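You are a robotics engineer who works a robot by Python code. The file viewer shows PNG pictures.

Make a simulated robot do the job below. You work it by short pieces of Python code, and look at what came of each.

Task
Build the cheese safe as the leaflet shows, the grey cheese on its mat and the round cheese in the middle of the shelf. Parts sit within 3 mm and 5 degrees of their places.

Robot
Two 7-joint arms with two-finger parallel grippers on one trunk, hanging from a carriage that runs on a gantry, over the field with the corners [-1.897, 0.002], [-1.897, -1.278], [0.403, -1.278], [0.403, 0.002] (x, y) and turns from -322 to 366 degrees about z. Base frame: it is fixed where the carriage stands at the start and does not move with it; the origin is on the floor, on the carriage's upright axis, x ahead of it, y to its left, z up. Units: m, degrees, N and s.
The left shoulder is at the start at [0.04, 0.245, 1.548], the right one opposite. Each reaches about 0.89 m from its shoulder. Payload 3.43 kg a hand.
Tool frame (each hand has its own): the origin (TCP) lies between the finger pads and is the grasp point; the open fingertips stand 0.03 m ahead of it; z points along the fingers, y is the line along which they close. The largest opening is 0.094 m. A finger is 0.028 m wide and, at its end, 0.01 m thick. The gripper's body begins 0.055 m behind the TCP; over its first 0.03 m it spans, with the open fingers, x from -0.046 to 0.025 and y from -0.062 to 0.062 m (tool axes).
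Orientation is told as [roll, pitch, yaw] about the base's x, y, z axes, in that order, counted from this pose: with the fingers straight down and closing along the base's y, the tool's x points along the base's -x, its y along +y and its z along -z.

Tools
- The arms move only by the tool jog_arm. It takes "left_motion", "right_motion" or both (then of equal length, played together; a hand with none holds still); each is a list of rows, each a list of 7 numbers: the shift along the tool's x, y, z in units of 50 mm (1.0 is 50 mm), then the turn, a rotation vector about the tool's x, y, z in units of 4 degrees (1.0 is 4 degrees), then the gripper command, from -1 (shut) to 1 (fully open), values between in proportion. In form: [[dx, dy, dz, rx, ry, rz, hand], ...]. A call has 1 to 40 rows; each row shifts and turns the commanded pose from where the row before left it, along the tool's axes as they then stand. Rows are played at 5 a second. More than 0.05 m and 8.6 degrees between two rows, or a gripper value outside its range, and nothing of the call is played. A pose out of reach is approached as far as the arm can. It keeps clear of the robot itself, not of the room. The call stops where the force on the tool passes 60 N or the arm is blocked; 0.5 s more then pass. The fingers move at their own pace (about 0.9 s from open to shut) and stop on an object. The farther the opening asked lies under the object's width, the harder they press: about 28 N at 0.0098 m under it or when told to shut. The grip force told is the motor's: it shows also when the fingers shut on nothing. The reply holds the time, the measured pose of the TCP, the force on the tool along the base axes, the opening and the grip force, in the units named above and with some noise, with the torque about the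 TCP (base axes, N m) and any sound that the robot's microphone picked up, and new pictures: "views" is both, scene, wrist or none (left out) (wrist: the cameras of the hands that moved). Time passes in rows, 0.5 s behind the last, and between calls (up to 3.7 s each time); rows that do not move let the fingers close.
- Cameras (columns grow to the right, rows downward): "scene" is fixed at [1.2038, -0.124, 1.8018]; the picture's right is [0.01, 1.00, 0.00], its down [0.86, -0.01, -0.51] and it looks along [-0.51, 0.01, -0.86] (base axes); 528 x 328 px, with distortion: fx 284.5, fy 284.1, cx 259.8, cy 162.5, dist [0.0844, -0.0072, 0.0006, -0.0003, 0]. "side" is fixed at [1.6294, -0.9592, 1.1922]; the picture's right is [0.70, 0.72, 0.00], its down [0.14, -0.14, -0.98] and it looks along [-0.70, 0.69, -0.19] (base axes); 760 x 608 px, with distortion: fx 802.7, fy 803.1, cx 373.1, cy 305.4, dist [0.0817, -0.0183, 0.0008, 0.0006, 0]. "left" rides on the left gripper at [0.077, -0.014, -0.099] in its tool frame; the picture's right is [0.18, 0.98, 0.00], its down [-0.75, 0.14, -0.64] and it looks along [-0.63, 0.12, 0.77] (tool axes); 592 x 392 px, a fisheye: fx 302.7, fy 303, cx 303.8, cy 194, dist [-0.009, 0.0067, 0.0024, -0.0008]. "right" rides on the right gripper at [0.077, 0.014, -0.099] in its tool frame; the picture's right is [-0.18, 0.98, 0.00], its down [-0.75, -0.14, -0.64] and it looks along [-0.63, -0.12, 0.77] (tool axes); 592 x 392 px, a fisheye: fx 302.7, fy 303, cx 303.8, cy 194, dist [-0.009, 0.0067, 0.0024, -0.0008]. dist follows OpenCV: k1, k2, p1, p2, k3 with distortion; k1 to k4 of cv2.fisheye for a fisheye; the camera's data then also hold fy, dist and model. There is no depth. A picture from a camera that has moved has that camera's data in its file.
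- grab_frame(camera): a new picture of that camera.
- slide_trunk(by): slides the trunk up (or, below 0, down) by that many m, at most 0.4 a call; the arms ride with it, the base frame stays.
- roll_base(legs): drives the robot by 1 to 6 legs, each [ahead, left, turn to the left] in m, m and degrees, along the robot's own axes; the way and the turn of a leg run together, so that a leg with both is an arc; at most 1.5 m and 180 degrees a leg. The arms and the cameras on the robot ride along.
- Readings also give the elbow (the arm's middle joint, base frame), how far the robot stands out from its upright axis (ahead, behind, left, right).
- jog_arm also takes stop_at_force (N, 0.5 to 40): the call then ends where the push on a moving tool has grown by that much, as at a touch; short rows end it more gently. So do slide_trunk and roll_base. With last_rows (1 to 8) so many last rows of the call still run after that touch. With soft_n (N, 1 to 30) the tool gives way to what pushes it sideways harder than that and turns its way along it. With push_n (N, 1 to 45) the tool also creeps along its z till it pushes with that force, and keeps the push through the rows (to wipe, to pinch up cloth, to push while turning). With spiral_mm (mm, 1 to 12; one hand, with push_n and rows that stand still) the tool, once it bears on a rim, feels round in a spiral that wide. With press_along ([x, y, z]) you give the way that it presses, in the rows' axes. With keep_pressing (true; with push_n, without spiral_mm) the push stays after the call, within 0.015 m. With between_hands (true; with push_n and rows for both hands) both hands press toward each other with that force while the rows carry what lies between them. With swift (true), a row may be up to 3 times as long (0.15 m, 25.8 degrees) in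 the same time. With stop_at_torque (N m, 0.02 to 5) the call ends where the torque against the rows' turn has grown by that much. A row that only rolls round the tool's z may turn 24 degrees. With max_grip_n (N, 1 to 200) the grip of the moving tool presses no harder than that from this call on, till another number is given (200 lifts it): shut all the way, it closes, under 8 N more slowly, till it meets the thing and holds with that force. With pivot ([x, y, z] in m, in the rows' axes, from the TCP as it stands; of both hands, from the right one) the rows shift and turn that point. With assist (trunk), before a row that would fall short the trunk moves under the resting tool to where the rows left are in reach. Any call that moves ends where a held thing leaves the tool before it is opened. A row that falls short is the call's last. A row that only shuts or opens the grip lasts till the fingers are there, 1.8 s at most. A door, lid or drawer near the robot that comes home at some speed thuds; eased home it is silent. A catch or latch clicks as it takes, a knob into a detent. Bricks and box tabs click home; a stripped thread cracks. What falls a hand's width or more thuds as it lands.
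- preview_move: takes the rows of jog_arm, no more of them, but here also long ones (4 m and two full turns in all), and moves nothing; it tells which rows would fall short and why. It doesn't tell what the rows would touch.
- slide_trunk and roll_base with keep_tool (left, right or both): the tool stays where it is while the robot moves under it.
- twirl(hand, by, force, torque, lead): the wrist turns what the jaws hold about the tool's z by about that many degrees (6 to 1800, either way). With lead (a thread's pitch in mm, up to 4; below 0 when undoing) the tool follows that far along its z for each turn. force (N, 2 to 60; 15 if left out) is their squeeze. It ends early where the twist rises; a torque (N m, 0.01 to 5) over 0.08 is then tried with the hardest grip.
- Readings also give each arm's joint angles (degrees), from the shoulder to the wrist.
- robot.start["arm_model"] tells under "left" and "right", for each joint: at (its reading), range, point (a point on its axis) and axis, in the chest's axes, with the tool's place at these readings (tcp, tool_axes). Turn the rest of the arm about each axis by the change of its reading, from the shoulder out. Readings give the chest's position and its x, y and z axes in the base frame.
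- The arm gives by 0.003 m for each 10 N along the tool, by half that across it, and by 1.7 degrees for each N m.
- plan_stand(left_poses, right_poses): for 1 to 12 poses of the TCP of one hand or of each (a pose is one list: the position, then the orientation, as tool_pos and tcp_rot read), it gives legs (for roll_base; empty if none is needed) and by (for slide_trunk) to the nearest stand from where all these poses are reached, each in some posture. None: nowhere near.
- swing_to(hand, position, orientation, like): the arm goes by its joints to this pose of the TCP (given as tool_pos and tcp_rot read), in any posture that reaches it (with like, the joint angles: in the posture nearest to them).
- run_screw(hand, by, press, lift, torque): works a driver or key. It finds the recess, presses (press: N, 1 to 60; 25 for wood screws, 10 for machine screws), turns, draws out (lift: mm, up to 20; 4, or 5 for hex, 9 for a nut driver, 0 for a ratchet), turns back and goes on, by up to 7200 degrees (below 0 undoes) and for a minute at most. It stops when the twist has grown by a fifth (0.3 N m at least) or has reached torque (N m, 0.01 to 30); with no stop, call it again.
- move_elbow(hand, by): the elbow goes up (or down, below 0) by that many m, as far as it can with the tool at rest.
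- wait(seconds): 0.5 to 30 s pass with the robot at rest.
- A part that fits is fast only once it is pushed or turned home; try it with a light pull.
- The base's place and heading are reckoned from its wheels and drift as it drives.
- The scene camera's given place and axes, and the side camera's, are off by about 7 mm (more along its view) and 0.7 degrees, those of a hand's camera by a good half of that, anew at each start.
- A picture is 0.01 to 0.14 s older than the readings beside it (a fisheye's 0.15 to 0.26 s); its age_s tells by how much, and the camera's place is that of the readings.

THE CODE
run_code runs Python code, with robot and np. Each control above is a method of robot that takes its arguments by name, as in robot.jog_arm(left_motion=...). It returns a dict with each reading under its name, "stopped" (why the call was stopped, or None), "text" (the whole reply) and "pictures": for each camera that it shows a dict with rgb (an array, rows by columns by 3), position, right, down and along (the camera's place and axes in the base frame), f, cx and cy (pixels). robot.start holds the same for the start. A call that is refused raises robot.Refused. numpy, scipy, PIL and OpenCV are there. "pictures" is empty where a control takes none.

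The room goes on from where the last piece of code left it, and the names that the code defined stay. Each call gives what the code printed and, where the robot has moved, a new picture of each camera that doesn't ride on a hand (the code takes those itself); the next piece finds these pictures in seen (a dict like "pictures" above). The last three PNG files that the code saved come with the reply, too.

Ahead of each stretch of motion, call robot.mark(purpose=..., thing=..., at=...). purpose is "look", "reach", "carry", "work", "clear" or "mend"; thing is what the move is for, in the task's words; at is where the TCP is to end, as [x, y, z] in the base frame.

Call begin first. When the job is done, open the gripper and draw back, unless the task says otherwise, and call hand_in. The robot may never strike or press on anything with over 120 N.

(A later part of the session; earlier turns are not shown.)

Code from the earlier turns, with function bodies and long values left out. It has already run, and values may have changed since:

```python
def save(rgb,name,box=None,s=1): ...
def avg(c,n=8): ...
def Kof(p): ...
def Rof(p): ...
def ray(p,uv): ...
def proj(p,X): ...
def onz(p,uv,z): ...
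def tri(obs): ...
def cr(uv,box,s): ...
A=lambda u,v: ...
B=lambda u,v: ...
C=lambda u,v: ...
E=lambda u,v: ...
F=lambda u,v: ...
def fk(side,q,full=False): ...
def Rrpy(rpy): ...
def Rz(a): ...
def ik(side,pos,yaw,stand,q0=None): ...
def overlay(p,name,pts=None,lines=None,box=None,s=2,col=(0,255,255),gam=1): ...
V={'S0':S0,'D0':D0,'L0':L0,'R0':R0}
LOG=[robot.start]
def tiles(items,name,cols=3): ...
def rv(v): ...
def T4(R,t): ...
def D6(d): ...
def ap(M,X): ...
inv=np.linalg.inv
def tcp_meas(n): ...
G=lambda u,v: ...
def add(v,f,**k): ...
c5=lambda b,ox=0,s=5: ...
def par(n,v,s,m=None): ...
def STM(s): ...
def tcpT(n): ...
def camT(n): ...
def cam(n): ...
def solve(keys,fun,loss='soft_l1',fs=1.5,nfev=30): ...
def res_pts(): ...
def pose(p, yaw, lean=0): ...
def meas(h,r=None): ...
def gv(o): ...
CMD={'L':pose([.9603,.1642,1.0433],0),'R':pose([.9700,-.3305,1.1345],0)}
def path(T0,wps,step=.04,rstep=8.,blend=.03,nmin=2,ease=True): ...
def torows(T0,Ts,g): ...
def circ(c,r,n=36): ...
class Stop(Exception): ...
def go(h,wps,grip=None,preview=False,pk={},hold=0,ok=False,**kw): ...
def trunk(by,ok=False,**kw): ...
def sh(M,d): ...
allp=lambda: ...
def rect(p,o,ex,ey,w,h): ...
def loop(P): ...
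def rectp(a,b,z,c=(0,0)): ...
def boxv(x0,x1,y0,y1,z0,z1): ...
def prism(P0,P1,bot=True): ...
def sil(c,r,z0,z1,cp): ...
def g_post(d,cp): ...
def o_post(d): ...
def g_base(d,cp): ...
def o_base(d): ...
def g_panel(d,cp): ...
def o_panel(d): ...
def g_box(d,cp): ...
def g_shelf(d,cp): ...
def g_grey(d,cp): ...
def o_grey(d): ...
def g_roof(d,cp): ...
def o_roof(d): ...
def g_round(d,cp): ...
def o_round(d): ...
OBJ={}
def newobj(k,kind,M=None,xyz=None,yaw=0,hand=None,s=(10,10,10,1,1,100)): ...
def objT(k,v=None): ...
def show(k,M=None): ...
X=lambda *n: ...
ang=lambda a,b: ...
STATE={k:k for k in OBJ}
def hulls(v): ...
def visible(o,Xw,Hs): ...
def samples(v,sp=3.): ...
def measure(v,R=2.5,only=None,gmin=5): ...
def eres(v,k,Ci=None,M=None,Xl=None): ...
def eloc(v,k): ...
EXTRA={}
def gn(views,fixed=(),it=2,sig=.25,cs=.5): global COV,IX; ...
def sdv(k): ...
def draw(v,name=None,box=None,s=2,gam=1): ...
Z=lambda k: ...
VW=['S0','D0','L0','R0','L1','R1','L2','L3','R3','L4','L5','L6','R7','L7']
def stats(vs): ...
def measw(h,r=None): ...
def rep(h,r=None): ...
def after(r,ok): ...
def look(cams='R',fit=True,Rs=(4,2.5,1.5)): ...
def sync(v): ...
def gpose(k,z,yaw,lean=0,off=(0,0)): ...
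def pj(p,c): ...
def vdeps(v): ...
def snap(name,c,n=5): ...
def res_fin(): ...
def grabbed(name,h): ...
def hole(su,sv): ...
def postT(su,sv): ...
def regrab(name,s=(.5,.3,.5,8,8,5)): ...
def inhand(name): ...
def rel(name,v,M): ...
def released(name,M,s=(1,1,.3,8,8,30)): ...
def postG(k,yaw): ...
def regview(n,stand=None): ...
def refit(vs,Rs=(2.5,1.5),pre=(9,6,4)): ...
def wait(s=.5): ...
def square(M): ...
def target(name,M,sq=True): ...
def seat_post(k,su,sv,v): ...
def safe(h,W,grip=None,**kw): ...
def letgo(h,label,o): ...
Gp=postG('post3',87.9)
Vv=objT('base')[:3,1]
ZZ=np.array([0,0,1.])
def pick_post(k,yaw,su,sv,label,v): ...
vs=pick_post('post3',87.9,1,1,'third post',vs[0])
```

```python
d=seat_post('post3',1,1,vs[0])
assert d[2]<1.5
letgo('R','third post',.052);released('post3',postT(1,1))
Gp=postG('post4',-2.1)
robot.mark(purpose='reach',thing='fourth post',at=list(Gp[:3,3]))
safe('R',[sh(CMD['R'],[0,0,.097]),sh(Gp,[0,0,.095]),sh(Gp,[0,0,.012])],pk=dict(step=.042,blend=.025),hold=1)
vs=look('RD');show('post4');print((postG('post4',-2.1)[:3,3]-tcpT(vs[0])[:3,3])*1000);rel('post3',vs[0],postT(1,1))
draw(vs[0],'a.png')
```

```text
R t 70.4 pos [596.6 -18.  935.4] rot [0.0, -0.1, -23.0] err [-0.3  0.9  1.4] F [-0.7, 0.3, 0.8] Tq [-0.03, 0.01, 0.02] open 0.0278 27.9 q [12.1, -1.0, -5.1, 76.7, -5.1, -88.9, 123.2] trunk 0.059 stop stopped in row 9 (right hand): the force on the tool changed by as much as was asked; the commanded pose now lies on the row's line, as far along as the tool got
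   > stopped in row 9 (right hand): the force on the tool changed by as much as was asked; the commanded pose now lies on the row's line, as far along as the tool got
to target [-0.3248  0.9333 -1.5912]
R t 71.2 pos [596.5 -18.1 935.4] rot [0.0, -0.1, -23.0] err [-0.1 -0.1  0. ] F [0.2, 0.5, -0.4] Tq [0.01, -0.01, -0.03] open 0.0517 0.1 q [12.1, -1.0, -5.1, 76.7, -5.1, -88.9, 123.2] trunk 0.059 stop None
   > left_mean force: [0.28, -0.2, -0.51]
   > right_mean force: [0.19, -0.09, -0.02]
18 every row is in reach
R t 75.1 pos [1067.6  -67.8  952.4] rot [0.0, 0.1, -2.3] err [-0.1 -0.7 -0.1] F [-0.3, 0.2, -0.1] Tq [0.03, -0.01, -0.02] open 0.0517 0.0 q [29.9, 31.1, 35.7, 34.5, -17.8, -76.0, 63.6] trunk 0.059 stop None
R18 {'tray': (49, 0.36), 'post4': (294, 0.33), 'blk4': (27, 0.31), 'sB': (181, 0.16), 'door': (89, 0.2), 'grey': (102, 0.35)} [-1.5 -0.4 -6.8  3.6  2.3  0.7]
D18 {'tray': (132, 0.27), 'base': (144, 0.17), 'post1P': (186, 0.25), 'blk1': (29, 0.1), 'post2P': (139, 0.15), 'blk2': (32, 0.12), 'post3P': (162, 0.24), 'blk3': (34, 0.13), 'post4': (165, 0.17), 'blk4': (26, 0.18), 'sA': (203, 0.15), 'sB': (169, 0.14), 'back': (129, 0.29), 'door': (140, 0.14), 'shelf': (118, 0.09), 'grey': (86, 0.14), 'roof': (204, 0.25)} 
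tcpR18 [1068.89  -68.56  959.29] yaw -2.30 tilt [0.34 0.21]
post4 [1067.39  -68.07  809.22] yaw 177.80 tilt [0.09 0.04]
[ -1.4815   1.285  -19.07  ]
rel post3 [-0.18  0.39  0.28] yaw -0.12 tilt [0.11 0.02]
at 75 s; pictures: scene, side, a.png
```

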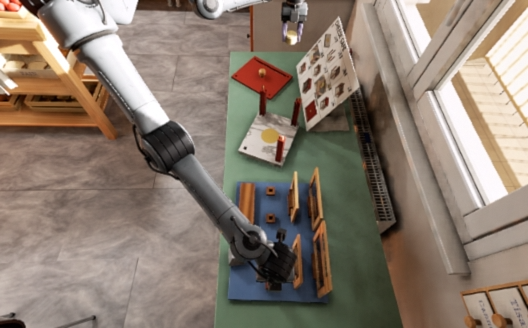

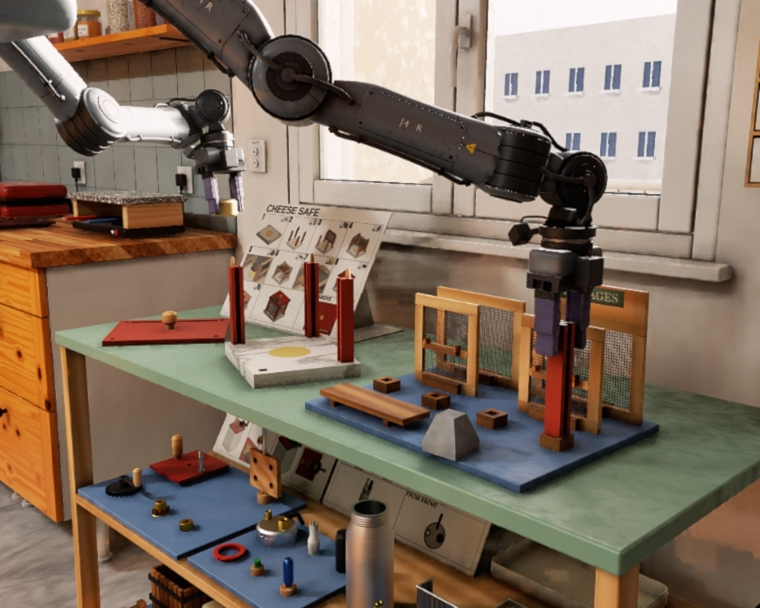

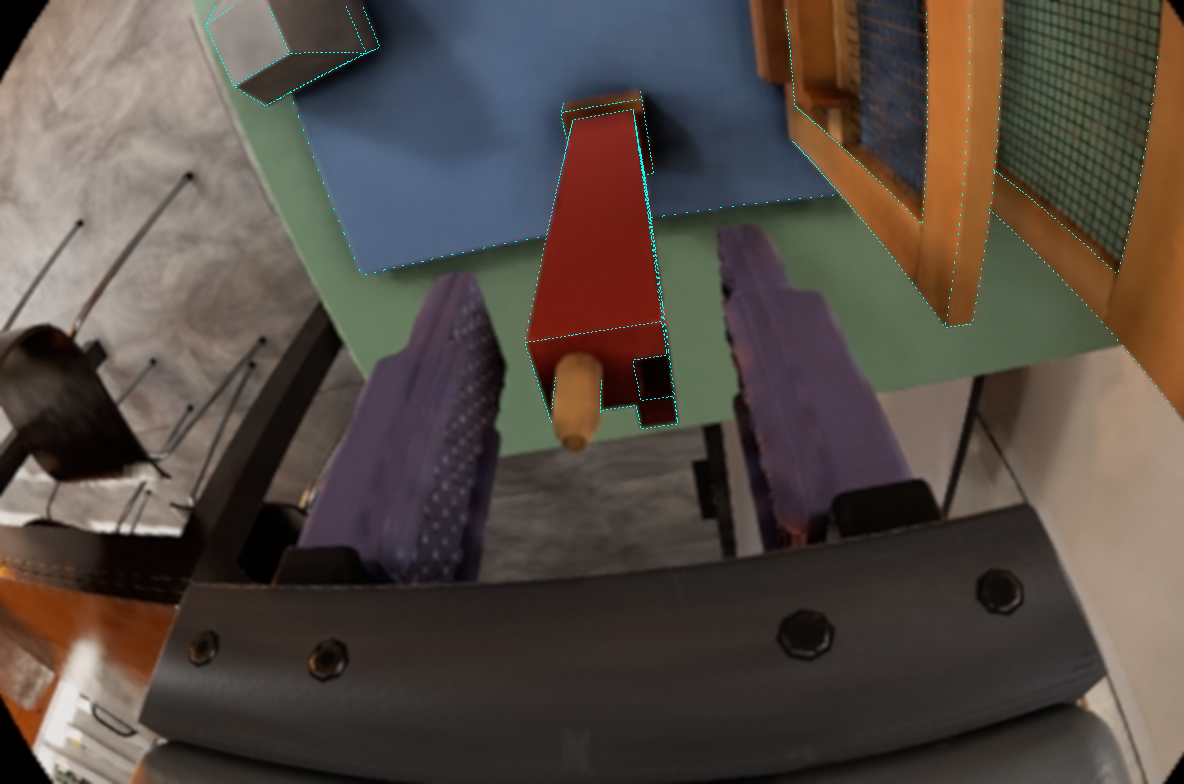

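```python
VW.remove('R18')
wait();vs=look('R');print((postG('post4',-2.1)[:3,3]-tcpT(vs[0])[:3,3])*1000)
def pick_post(k,yaw,su,sv,label,v):
    sync(v);Gp=postG(k,yaw)
    go('R',Gp,pk=dict(step=.012));go('R',CMD['R'],-1,pk=dict(nmin=1))
    assert 0.022<LOG[-1]['right_opening']<0.030
    grabbed(k,'R');Tg=target(k,postT(su,sv))
    robot.mark(purpose='carry',thing=label,at=list(Tg[:3,3]))
    safe('R',[sh(CMD['R'],[0,0,.06]),sh(Tg,[0,0,.055]),sh(Tg,[0,0,.03])],pk=dict(step=.036,blend=.025));wait()
    vs=look('RD');inhand(k);rel(k,vs[0],postT(su,sv));show('base');draw(vs[0],'a.png');return vs
vs=pick_post('post4',-2.2,1,-1,'fourth post',vs[0])
```

```text
R19 {'tray': (49, 0.33), 'post4': (311, 0.34), 'blk4': (27, 0.4), 'sB': (190, 0.18), 'door': (83, 0.18), 'grey': (107, 0.25)} [-0.7  0.1 -0.4  2.2  0.9  2.1]
tcpR19 [1068.11  -67.97  952.95] yaw -2.26 tilt [0.21 0.1 ]
[ -0.4988   0.6427 -12.5791]
R t 76.4 pos [1067.7  -67.   940.7] rot [-0.1, 0.1, -2.1] err [0.  0.3 0.3] F [-0.3, 0.0, -0.6] Tq [0.03, 0.03, 0.01] open 0.0517 0.2 q [31.8, 32.1, 33.9, 29.3, -15.8, -72.5, 62.2] trunk 0.059 stop None
R t 77.5 pos [1068.   -66.9  940.6] rot [0.0, -0.1, -2.2] err [0.3 0.4 0.2] F [-0.2, 0.6, 0.8] Tq [-0.02, -0.05, -0.02] open 0.0273 27.7 q [31.4, 31.9, 33.8, 29.9, -15.8, -72.4, 62.3] trunk 0.059 stop None
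   > left_mean force: [0.11, 0.04, -0.76]
   > right_mean force: [0.41, -0.11, 0.01]
19 every row is in reach
R t 81.8 pos [ 539.5 -160.2  964.4] rot [0.1, -0.2, 67.6] err [ 1.2 -2.8 -2.3] F [-0.4, 0.3, -0.9] Tq [0.02, -0.04, 0.0] open 0.0272 28.2 q [-7.9, -5.5, -2.9, 102.6, -50.1, -97.5, 74.3] trunk 0.059 stop None
R20 {'tray': (82, 0.26), 'base': (195, 0.23), 'post1P': (223, 0.12), 'post2P': (183, 0.07), 'blk2': (16, 0.12), 'post3P': (16, 0.22), 'blk3': (26, 0.2), 'post4h': (266, 0.2), 'blk4': (13, 0.3), 'shelf': (137, 0.19), 'grey': (71, 0.35), 'roof': (19, 0.06)} [ 0.5  0.2 -0.5  0.3  1.8  0.1]
D20 {'tray': (132, 0.27), 'base': (137, 0.18), 'post1P': (186, 0.26), 'blk1': (30, 0.1), 'post2P': (139, 0.17), 'blk2': (32, 0.12), 'post3P': (161, 0.24), 'blk3': (34, 0.14), 'post4h': (69, 0.14), 'blk4': (37, 0.15), 'sA': (201, 0.16), 'sB': (243, 0.18), 'back': (129, 0.34), 'door': (219, 0.18), 'shelf': (118, 0.1), 'grey': (84, 0.15), 'roof': (204, 0.26)} 
tcpR20 [ 539.07 -160.67  965.73] yaw 67.61 tilt [ 0.05 -0.11]
post4h [  -1.46   -0.69 -130.39] yaw 179.24 tilt [0.06 0.2 ]
rel post4 [ 4.15  1.69 29.65] yaw -0.43 tilt [ 0.02 -0.2 ]
base [475.76 -49.73 805.85] yaw -22.72 tilt [ 0.08 -0.04]
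at 82 s; pictures: scene, side, a.png
```

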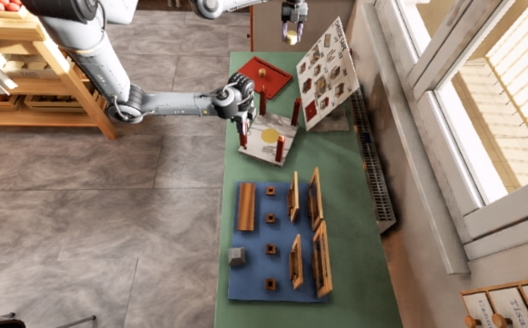

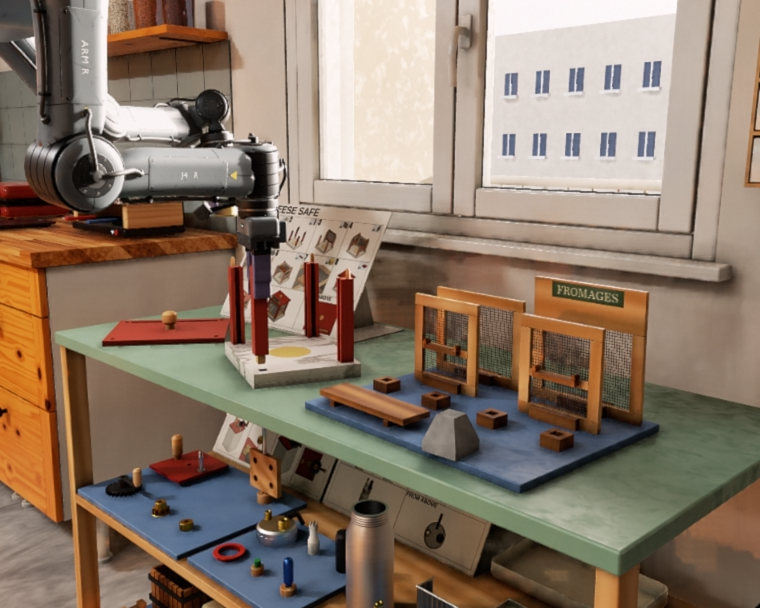

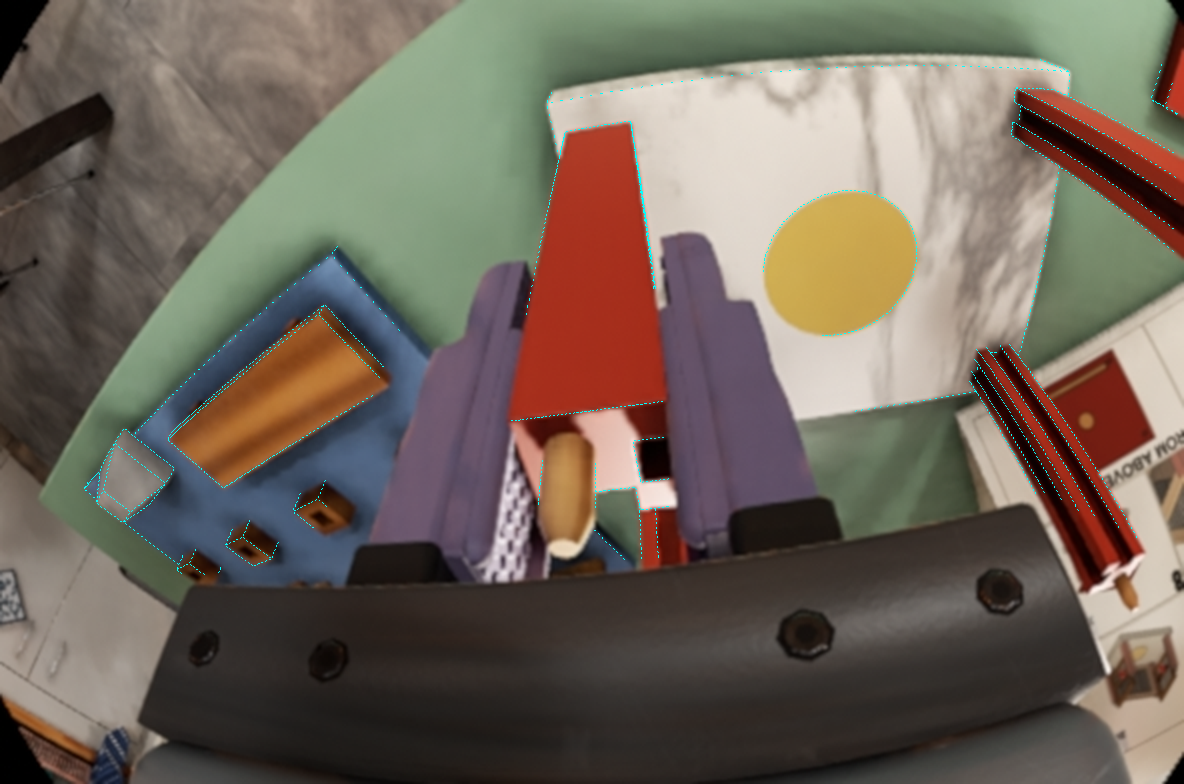

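```python
d=seat_post('post4',1,-1,vs[0])
```

```text
R t 84.7 pos [ 539.6 -155.3  936.7] rot [0.0, -0.1, 67.1] err [0.1 1.  3.6] F [-0.1, 0.1, 1.1] Tq [0.02, -0.02, 0.01] open 0.0272 27.6 q [-6.0, -0.5, -7.0, 97.0, -47.8, -91.5, 77.6] trunk 0.058 stop stopped in row 9 (right hand): the force on the tool changed by as much as was asked; the commanded pose now lies on the row's line, as far along as the tool got
   > stopped in row 9 (right hand): the force on the tool changed by as much as was asked; the commanded pose now lies on the row's line, as far along as the tool got
to target [0.1121 1.0369 0.6126]
at 85 s; pictures: scene, side
```

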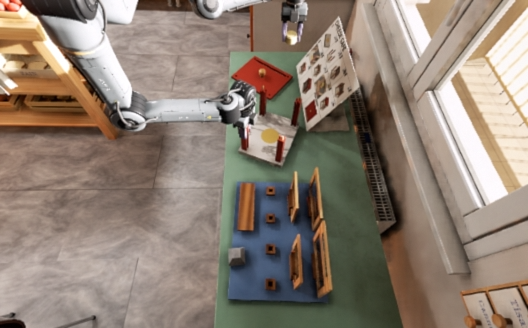

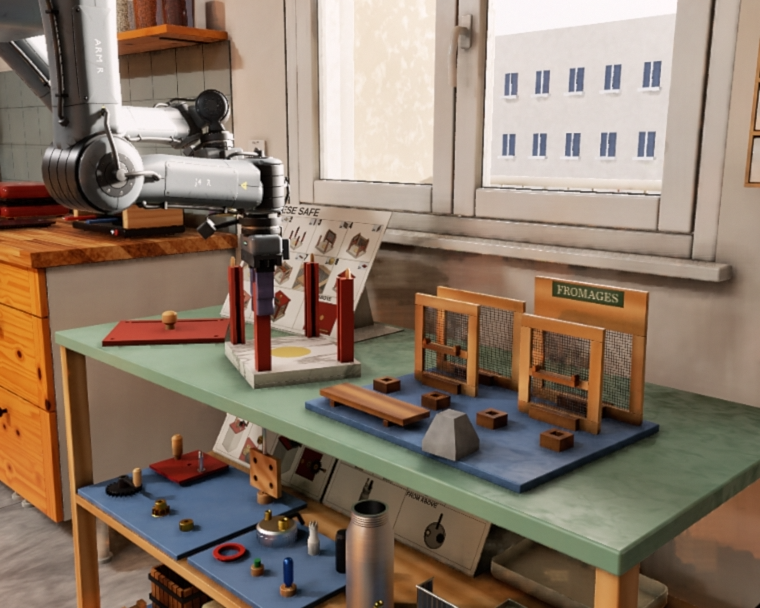

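```python
letgo('R','fourth post',.052);released('post4',postT(1,-1))
def panG(k,yaw,z=.131): return sh(gpose(k,z,yaw),Rz(yaw)@[0,.0004,0])
Gp=panG('back',-2.0)
robot.mark(purpose='reach',thing='back panel',at=list(Gp[:3,3]))
safe('R',[sh(CMD['R'],ZZ*.085+Vv*.04),sh(Gp,[0,0,.095]),sh(Gp,[0,0,.025])],pk=dict(step=.04,blend=.025));wait()
vs=look('RD');show('back');print((panG('back',-2.)[:3,3]-tcpT(vs[0])[:3,3])*1000)
PO={'post1':(-1,1),'post2':(-1,-1),'post3':(1,1),'post4':(1,-1)}
for k in PO: rel(k,vs[0],postT(*PO[k]))
draw(vs[0],'a.png');draw(vs[1],'b.png',(215,240,375,395),7)
```

```text
R t 85.4 pos [ 539.6 -155.4  936.6] rot [0.0, -0.1, 67.1] err [ 0.  -0.1 -0.1] F [0.4, -0.6, 0.0] Tq [-0.01, 0.01, -0.01] open 0.0526 0.0 q [-6.0, -0.4, -7.1, 97.0, -47.7, -91.5, 77.7] trunk 0.058 stop None
   > left_mean force: [0.07, 0.0, -0.5]
   > right_mean force: [0.15, -0.34, 0.11]
15 every row is in reach
R t 89.5 pos [805.1  95.7 946.7] rot [0.2, 0.3, -2.0] err [ 1.2 -1.7 -0.4] F [0.2, 0.2, 0.9] Tq [0.0, 0.02, 0.02] open 0.0526 0.1 q [43.2, 10.2, 12.3, 29.4, 2.7, -73.3, 73.5] trunk 0.058 stop None
R21 {'tray': (75, 0.21), 'blk1': (10, 0.27), 'sA': (224, 0.16), 'sB': (78, 0.18), 'back': (256, 0.38), 'door': (47, 0.57), 'shelf': (139, 0.13), 'grey': (26, 0.25)} [0.4 0.6 0.  0.5 1.1 0.2]
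D21 {'tray': (132, 0.29), 'base': (127, 0.19), 'post1P': (183, 0.26), 'blk1': (29, 0.1), 'post2P': (139, 0.18), 'blk2': (32, 0.12), 'post3P': (160, 0.24), 'blk3': (34, 0.12), 'post4P': (106, 0.12), 'blk4': (37, 0.18), 'sA': (202, 0.14), 'sB': (243, 0.18), 'back': (107, 0.24), 'door': (218, 0.17), 'shelf': (118, 0.11), 'grey': (83, 0.14), 'roof': (204, 0.25)} 
tcpR21 [804.09  96.71 946.36] yaw -1.94 tilt [ 0.38 -0.2 ]
back [803.77  96.41 791.08] yaw -2.08 tilt [0.08 0.23]
[ -0.1258   0.6144 -24.2725]
rel post1 [-0.17  0.38 -0.49] yaw 0.54 tilt [ 0.04 -0.05]
rel post2 [ 0.3   0.3  -0.01] yaw 0.24 tilt [-0.2   0.07]
rel post3 [-0.78  0.48  0.37] yaw -0.66 tilt [0.36 0.04]
rel post4 [-0.3  -0.45  0.19] yaw -0.98 tilt [-0.06  0.02]
at 90 s; pictures: scene, side, a.png, b.png
```

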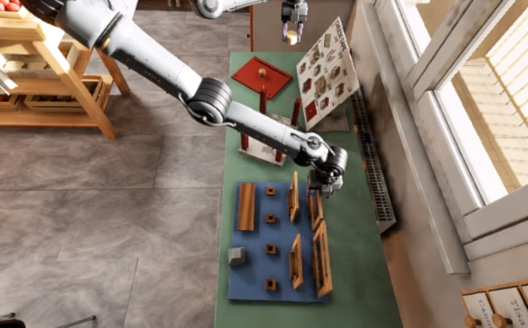

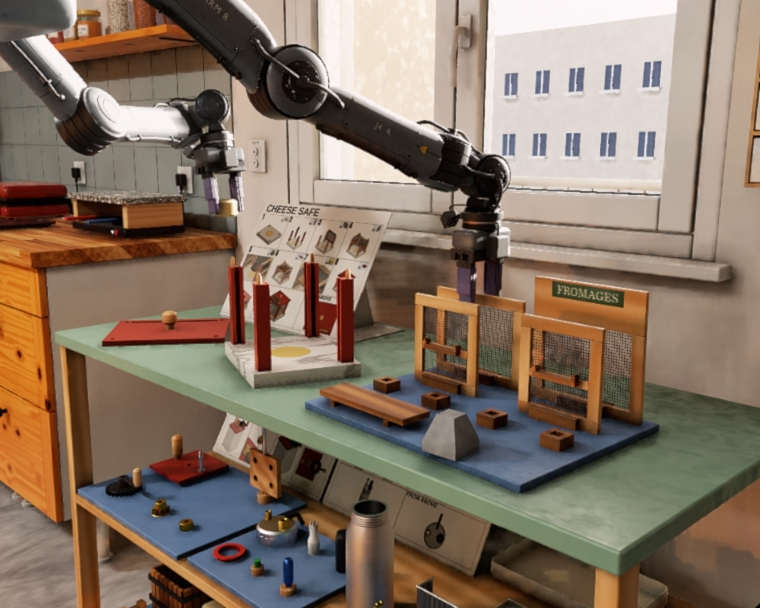

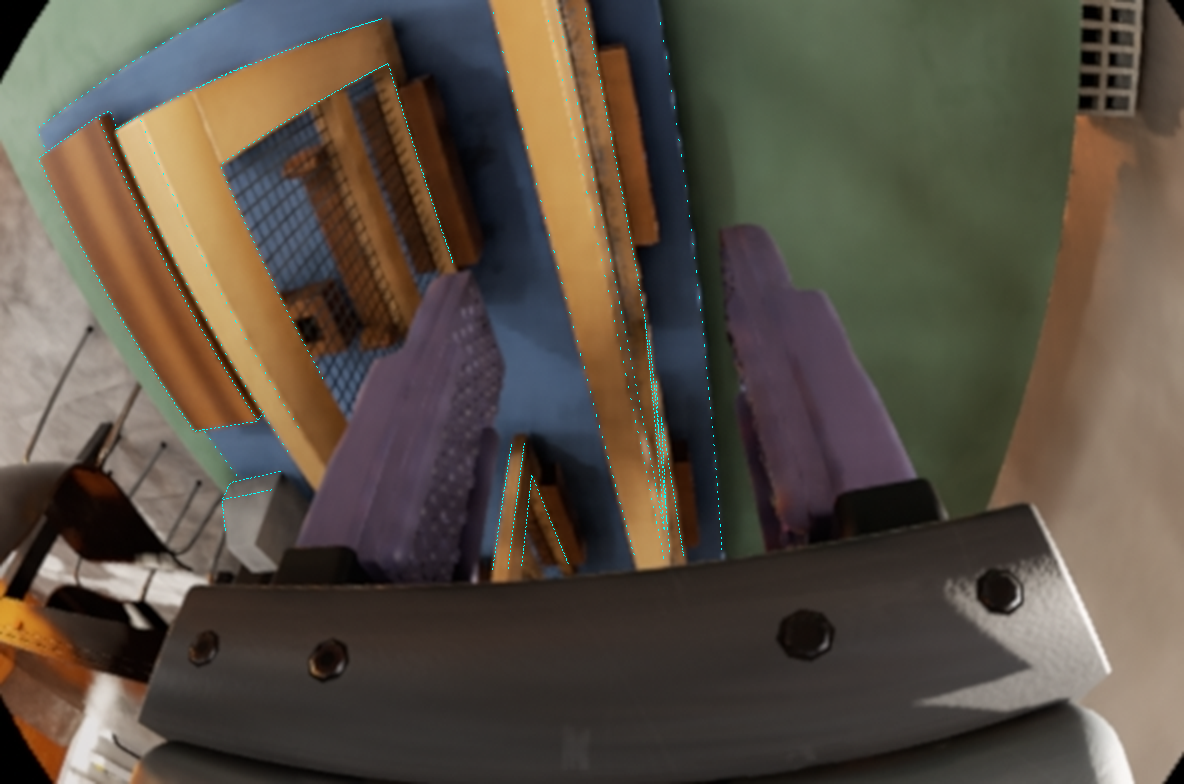

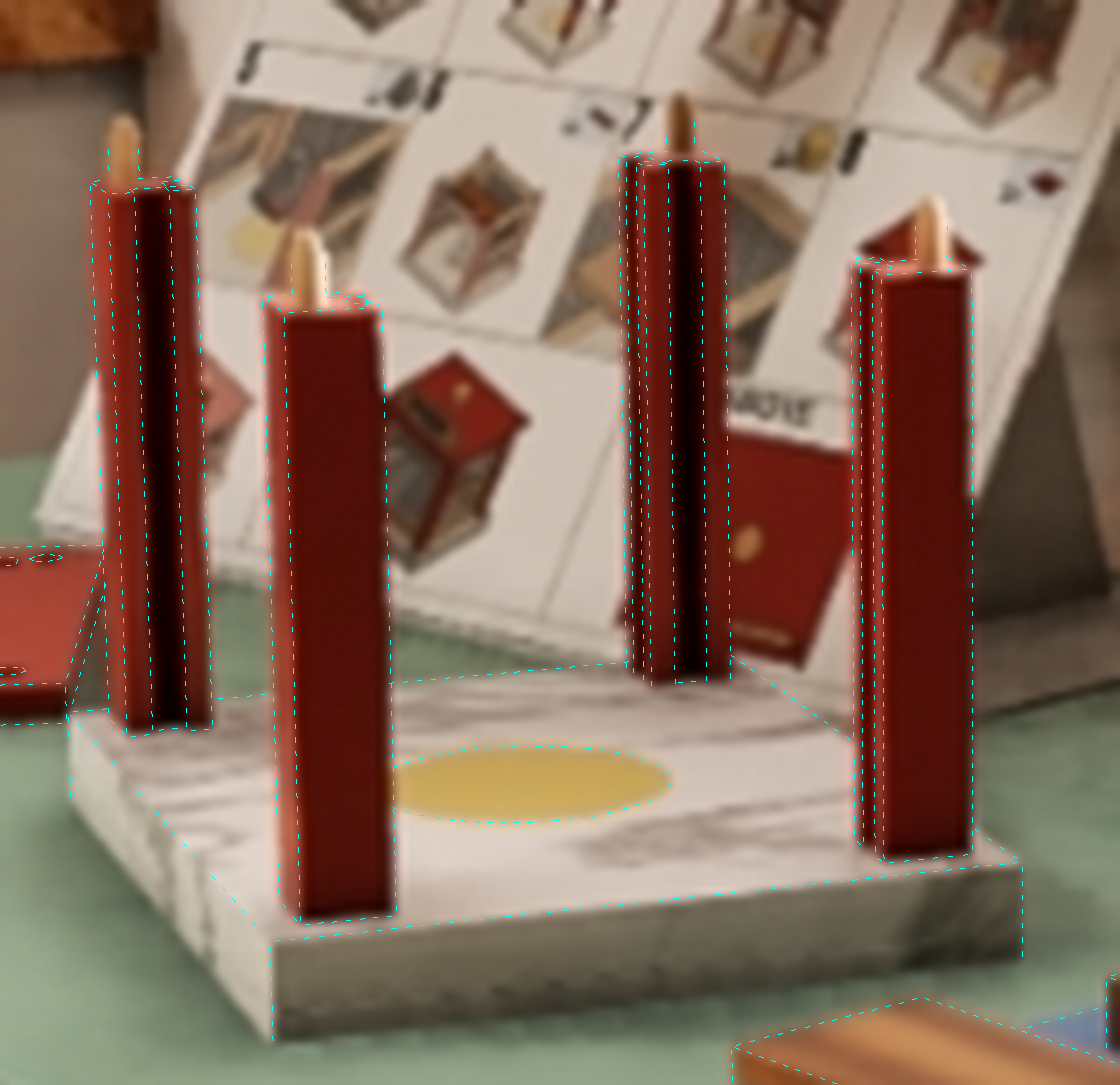

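```python
def postres(): 
    r=[]
    for k in PO:
        Q=inv(postT(*PO[k]))@objT(k+'P');r+=[Q[2,3]*1000/.15,Q[0,2]/.0012,Q[1,2]/.0012,Q[0,3]*1000/.5,Q[1,3]*1000/.5]
    return np.array(r)
EXTRA['posts']=(postres,['base']+[k+'P' for k in PO])
def grip_panel(k,yaw,v,z=.131):
    sync(v);go('R',panG(k,yaw,z),pk=dict(step=.015));go('R',CMD['R'],-1,pk=dict(nmin=1))
    k0=STATE.pop(k);vs=look('RD');sync(vs[0]);STATE[k]=k0
    newobj(k+'h',OBJ[k][0],M=square(inv(CMD['R'])@objT(k)),hand='R',s=(.4,2,.4,15,2,3));STATE[k]=k+'h';inhand(k)
    for v in vs: V[v]['objs'].append(k+'h')
    refit(vs,(2,1.5),());inhand(k);print(sdv(k+'h'));sync(vs[0]);return vs
vs=grip_panel('back',-2.05,vs[0])
def baseT(u,v,z,yaw=0): return objT('base')@T4(Rz(yaw),[u,v,z])
Tg=target('back',baseT(0,.075,0))
W=[sh(CMD['R'],ZZ*.17),sh(Tg,ZZ*.19+[.2,.06,0]),sh(Tg,ZZ*.19),sh(Tg,ZZ*.165)]
go('R',W,preview=True,pk=dict(blend=.02))
go('R',[sh(w,-ZZ*.058) for w in W],preview=True,pk=dict(blend=.02))
draw(vs[0],'a.png',(150,0,450,300),4)
```

```text
R t 90.9 pos [803.5  97.7 928.5] rot [-0.3, -0.1, -2.0] err [-0.4  0.4  6.4] F [-0.1, 0.1, 0.1] Tq [0.0, 0.03, 0.0] open 0.0526 0.0 q [52.2, 12.3, 8.7, 9.8, -0.6, -63.3, 77.4] trunk 0.058 stop None
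   > right hand out of reach, approached as far as the arm can: row 2 (row 2: the arm is stretched; short by 0.007 m and 0.0 degrees)
R t 92.0 pos [803.1  97.4 928. ] rot [-0.3, -0.1, -2.0] err [-0.8  0.1  5.9] F [0.4, -0.3, 0.5] Tq [0.04, 0.01, -0.01] open 0.0118 28.1 q [52.1, 12.3, 8.8, 9.9, -0.5, -63.3, 77.4] trunk 0.058 stop None
   > left_mean force: [0.02, -0.17, -0.73]
   > right_mean force: [-0.08, 0.31, -0.06]
R22 {'tray': (56, 0.18), 'blk1': (16, 0.57), 'sA': (295, 0.17), 'shelf': (81, 0.09), 'grey': (46, 0.29)} [-0.5  0.2 -0.7  1.8 -0.2 -0. ]
D22 {'tray': (134, 0.3), 'base': (127, 0.2), 'post1P': (186, 0.26), 'blk1': (29, 0.1), 'post2P': (139, 0.18), 'blk2': (32, 0.12), 'post3P': (160, 0.25), 'blk3': (34, 0.13), 'post4P': (106, 0.11), 'blk4': (37, 0.17), 'sA': (198, 0.14), 'sB': (244, 0.18), 'door': (219, 0.17), 'shelf': (118, 0.11), 'grey': (86, 0.14), 'roof': (204, 0.26)} 
tcpR22 [803.32  97.56 928.66] yaw -1.97 tilt [-0.13  0.4 ]
backh [  -0.13   -0.12 -137.56] yaw 0.00 tilt [ 0.21 -0.17]
R22 {'tray': (56, 0.18), 'blk1': (16, 0.55), 'sA': (293, 0.17), 'shelf': (81, 0.08), 'grey': (45, 0.3), 'backh': (85, 0.53)} [-0.5  0.1 -0.6  1.8 -0.3 -0.2]
D22 {'tray': (132, 0.29), 'base': (127, 0.2), 'post1P': (185, 0.27), 'blk1': (29, 0.1), 'post2P': (139, 0.18), 'blk2': (32, 0.12), 'post3P': (160, 0.25), 'blk3': (34, 0.13), 'post4P': (107, 0.12), 'blk4': (37, 0.17), 'sA': (198, 0.14), 'sB': (244, 0.18), 'door': (219, 0.18), 'shelf': (118, 0.11), 'grey': (87, 0.13), 'roof': (204, 0.25), 'backh': (104, 0.28)} 
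tcpR22 [803.27  97.54 928.58] yaw -1.95 tilt [-0.14  0.4 ]
backh [  -0.34    0.01 -137.79] yaw 0.08 tilt [ 0.16 -0.09]
[0.29 0.2  0.28 1.61 1.71 1.95]
15 every row is in reach
13 every row is in reach
at 92 s; pictures: scene, side, a.png
```

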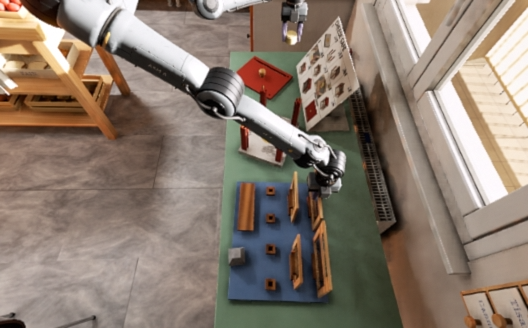

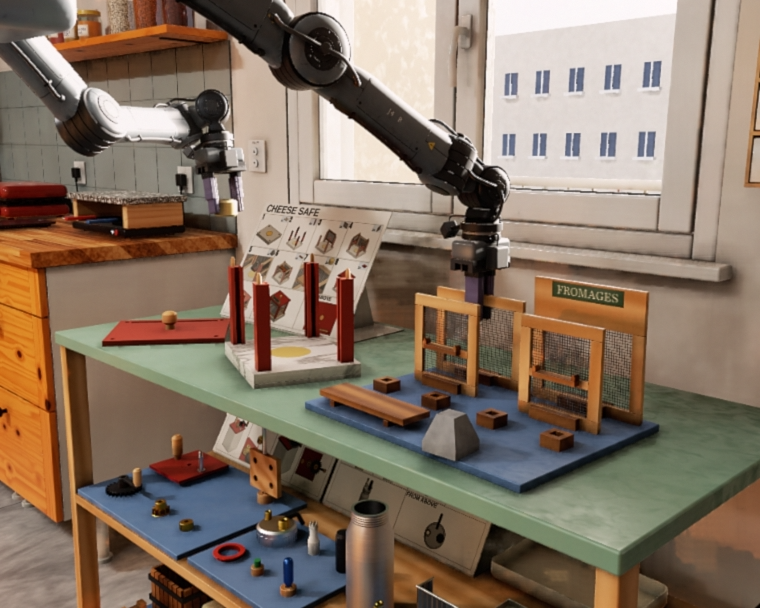

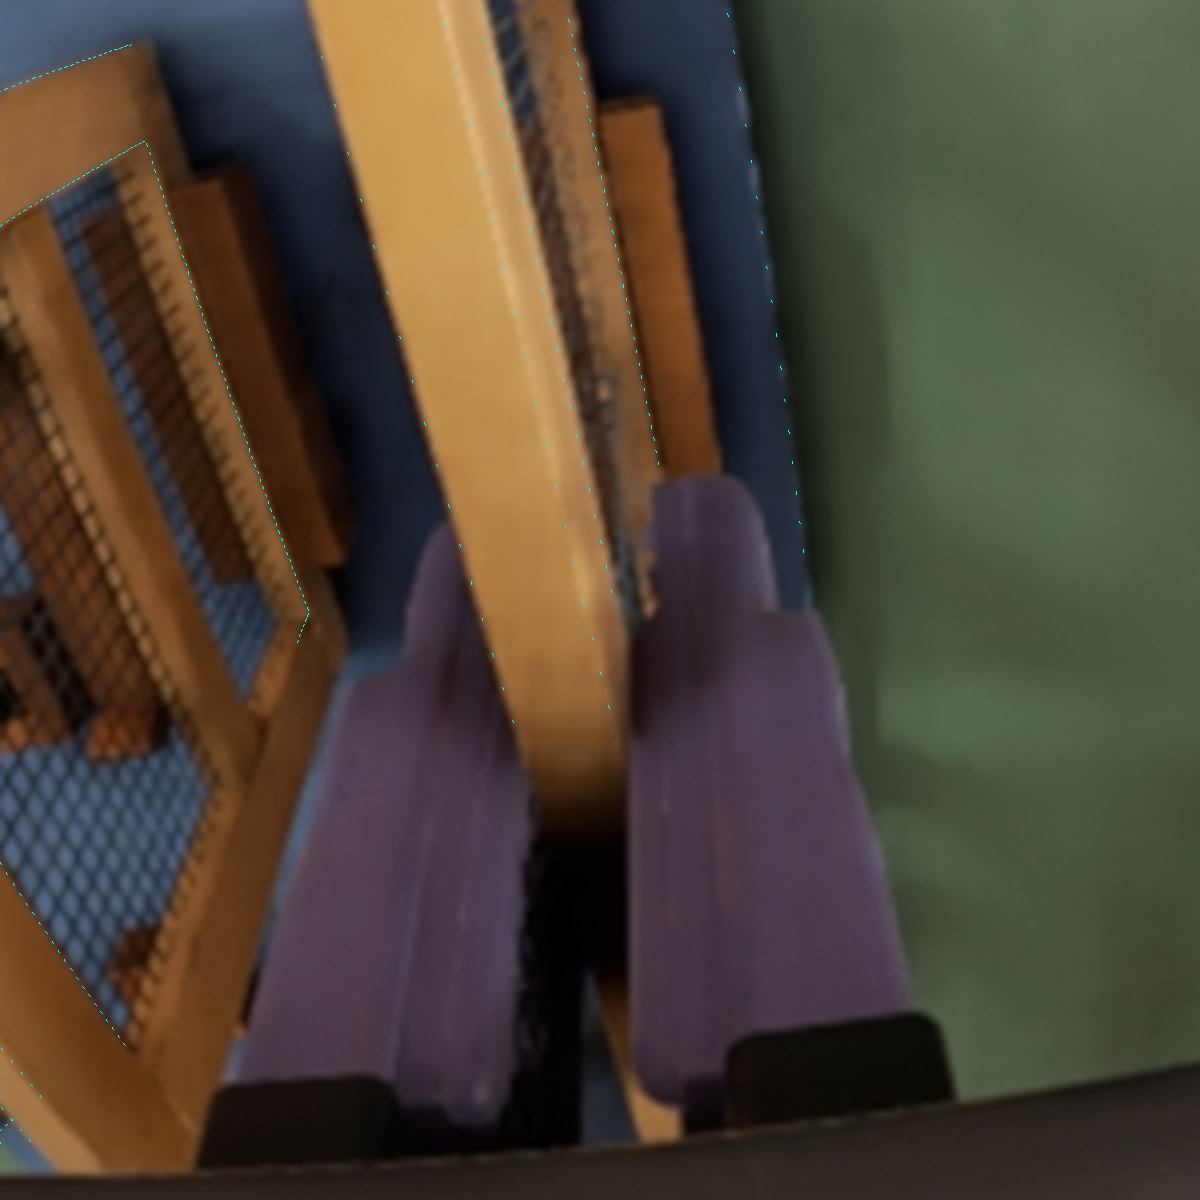

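```python
robot.mark(purpose='carry',thing='back panel',at=list(Tg[:3,3]))
safe('R',[sh(CMD['R'],ZZ*.185),sh(Tg,ZZ*.2+[.18,.05,0]),sh(Tg,ZZ*.2),sh(Tg,ZZ*.172)],pk=dict(step=.033,blend=.02));wait()
regrab('back',(.2,.2,.3,4,8,2))
vs=look('RDS');inhand('back');rel('back',vs[0],baseT(0,.075,0));print(sdv(STATE['back']))
for k in PO: rel(k,vs[0],baseT(PO[k][0]*.1,PO[k][1]*.075,0))
draw(vs[0],'a.png');draw(vs[1],'b.png',(270,150,390,330),6);draw(vs[2],'c.png',(250,50,330,170),8)
```

```text
18 right hand would fall short: row 14, 16 (row 14: joint 6 at its end (1 is at the shoulder); short by 0.033 m and 0.0 degrees; another posture of the arm reaches the last pose; with assist the robot looks for a place from which the rows are in reach)
Traceback (most recent call last):
  File "code50", line 3, in <module>
    safe('R',[sh(CMD['R'],ZZ*.185),sh(Tg,ZZ*.2+[.18,.05,0]),sh(Tg,ZZ*.2),sh(Tg,ZZ*.172)],pk=dict(step=.033,blend=.02));wait()
    ~~~~^^^^^^^^^^^^^^^^^^^^^^^^^^^^^^^^^^^^^^^^^^^^^^^^^^^^^^^^^^^^^^^^^^^^^^^^^^^^^^^^^^^^^^^^^^^^^^^^^^^^^^^^^^^^^^
  File "code41", line 4, in safe
    if 'every row' not in go(h,W,grip,pk=pk,preview=True)['text']: raise Stop('preview')
                                                                   ^^^^^^^^^^^^^^^^^^^^^
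Stop: preview
at 92 s; pictures: scene, side
```

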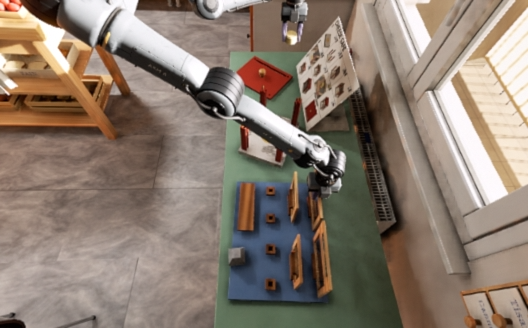

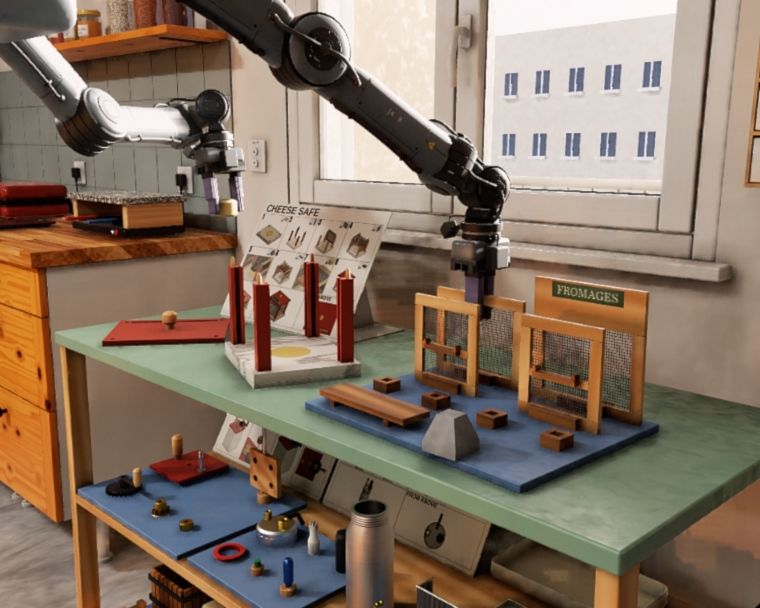

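```python
trunk(0.055)
CMD['R'][2,3]=measw('R')[2,3]
safe('R',[sh(CMD['R'],ZZ*.125),sh(Tg,ZZ*.195+[.18,.05,0]),sh(Tg,ZZ*.195),sh(Tg,ZZ*.166)],pk=dict(step=.033,blend=.02));wait()
regrab('back',(.2,.2,.3,4,8,2))
vs=look('RDS');inhand('back');rel('back',vs[0],baseT(0,.075,0));print(sdv(STATE['back']))
for k in PO: rel(k,vs[0],baseT(PO[k][0]*.1,PO[k][1]*.075,0))
draw(vs[0],'a.png');draw(vs[1],'b.png',(270,150,390,330),6);draw(vs[2],'c.png',(250,50,330,170),8)
```

```text
L t 93.3 pos [ 156.7   33.5 1125.1] rot [0.1, -9.9, -1.8] err [ 0.3  0.  -0.9] F [-0.6, -0.9, -0.8] Tq [0.01, 0.0, -0.02] open 0.049 13.7 q [32.2, -14.0, 36.0, 75.7, -61.0, -112.7, -57.3] trunk 0.003 stop None
R t 93.3 pos [802.1  97.4 985. ] rot [-0.3, -0.2, -1.8] err [-1.2 -0.1  1.4] F [-0.8, 0.5, -1.3] Tq [-0.01, -0.02, 0.01] open 0.0116 27.3 q [52.2, 12.2, 8.9, 9.7, -0.2, -63.1, 77.0] trunk 0.003 stop None
16 every row is in reach
R t 97.0 pos [ 505.    18.7 1108.2] rot [0.1, 0.0, -22.4] err [ 0.2 -0.9 -1.4] F [0.8, -0.3, -0.6] Tq [-0.01, 0.02, 0.02] open 0.0116 27.9 q [23.2, -3.6, -22.2, 80.1, 22.8, -104.0, 112.0] trunk 0.003 stop None
R23 {'tray': (58, 0.16), 'base': (128, 0.1), 'post2P': (115, 0.24), 'post3P': (21, 0.13), 'post4P': (188, 0.27), 'sA': (108, 0.48), 'door': (58, 0.35), 'backhh': (71, 0.42)} [-0.  -0.2 -0.3 -2.   1.6 -0.6]
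D23 {'tray': (137, 0.27), 'base': (127, 0.21), 'post1P': (188, 0.26), 'blk1': (29, 0.1), 'post2P': (138, 0.19), 'blk2': (32, 0.12), 'post3P': (161, 0.23), 'blk3': (34, 0.12), 'post4P': (107, 0.13), 'blk4': (37, 0.15), 'sA': (203, 0.13), 'sB': (245, 0.17), 'door': (219, 0.18), 'shelf': (119, 0.1), 'grey': (84, 0.14), 'roof': (204, 0.25), 'backhh': (144, 0.2)} 
S23 {'tray': (106, 0.13), 'base': (74, 0.16), 'post1P': (28, 0.44), 'blk1': (13, 0.11), 'post2P': (59, 0.53), 'blk2': (15, 0.1), 'post3P': (36, 0.29), 'blk3': (12, 0.12), 'post4P': (45, 0.63), 'blk4': (14, 0.14), 'sA': (58, 0.2), 'sB': (68, 0.21), 'door': (106, 0.16), 'shelf': (63, 0.14), 'grey': (44, 0.27), 'roof': (25, 0.35), 'backhh': (52, 0.6)} 
tcpR23 [ 505.36   18.13 1108.83] yaw -22.38 tilt [-0.03 -0.18]
backhh [  -0.36    0.43 -138.11] yaw -0.07 tilt [ 0.16 -0.19]
rel back [  0.46  -0.07 164.9 ] yaw 0.25 tilt [ 0.14 -0.38]
[0.2  0.14 0.24 1.34 3.55 1.45]
rel post1 [-0.26 -0.16 -0.23] yaw 90.50 tilt [0.02 0.03]
rel post2 [-0.22 -0.31 -0.06] yaw -179.72 tilt [ 0.01 -0.02]
rel post3 [-0.42  0.44  0.21] yaw 0.12 tilt [0.03 0.03]
rel post4 [-0.31  0.38  0.12] yaw -90.91 tilt [-0.04  0.03]
at 97 s; pictures: scene, side, a.png, b.png, c.png
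```

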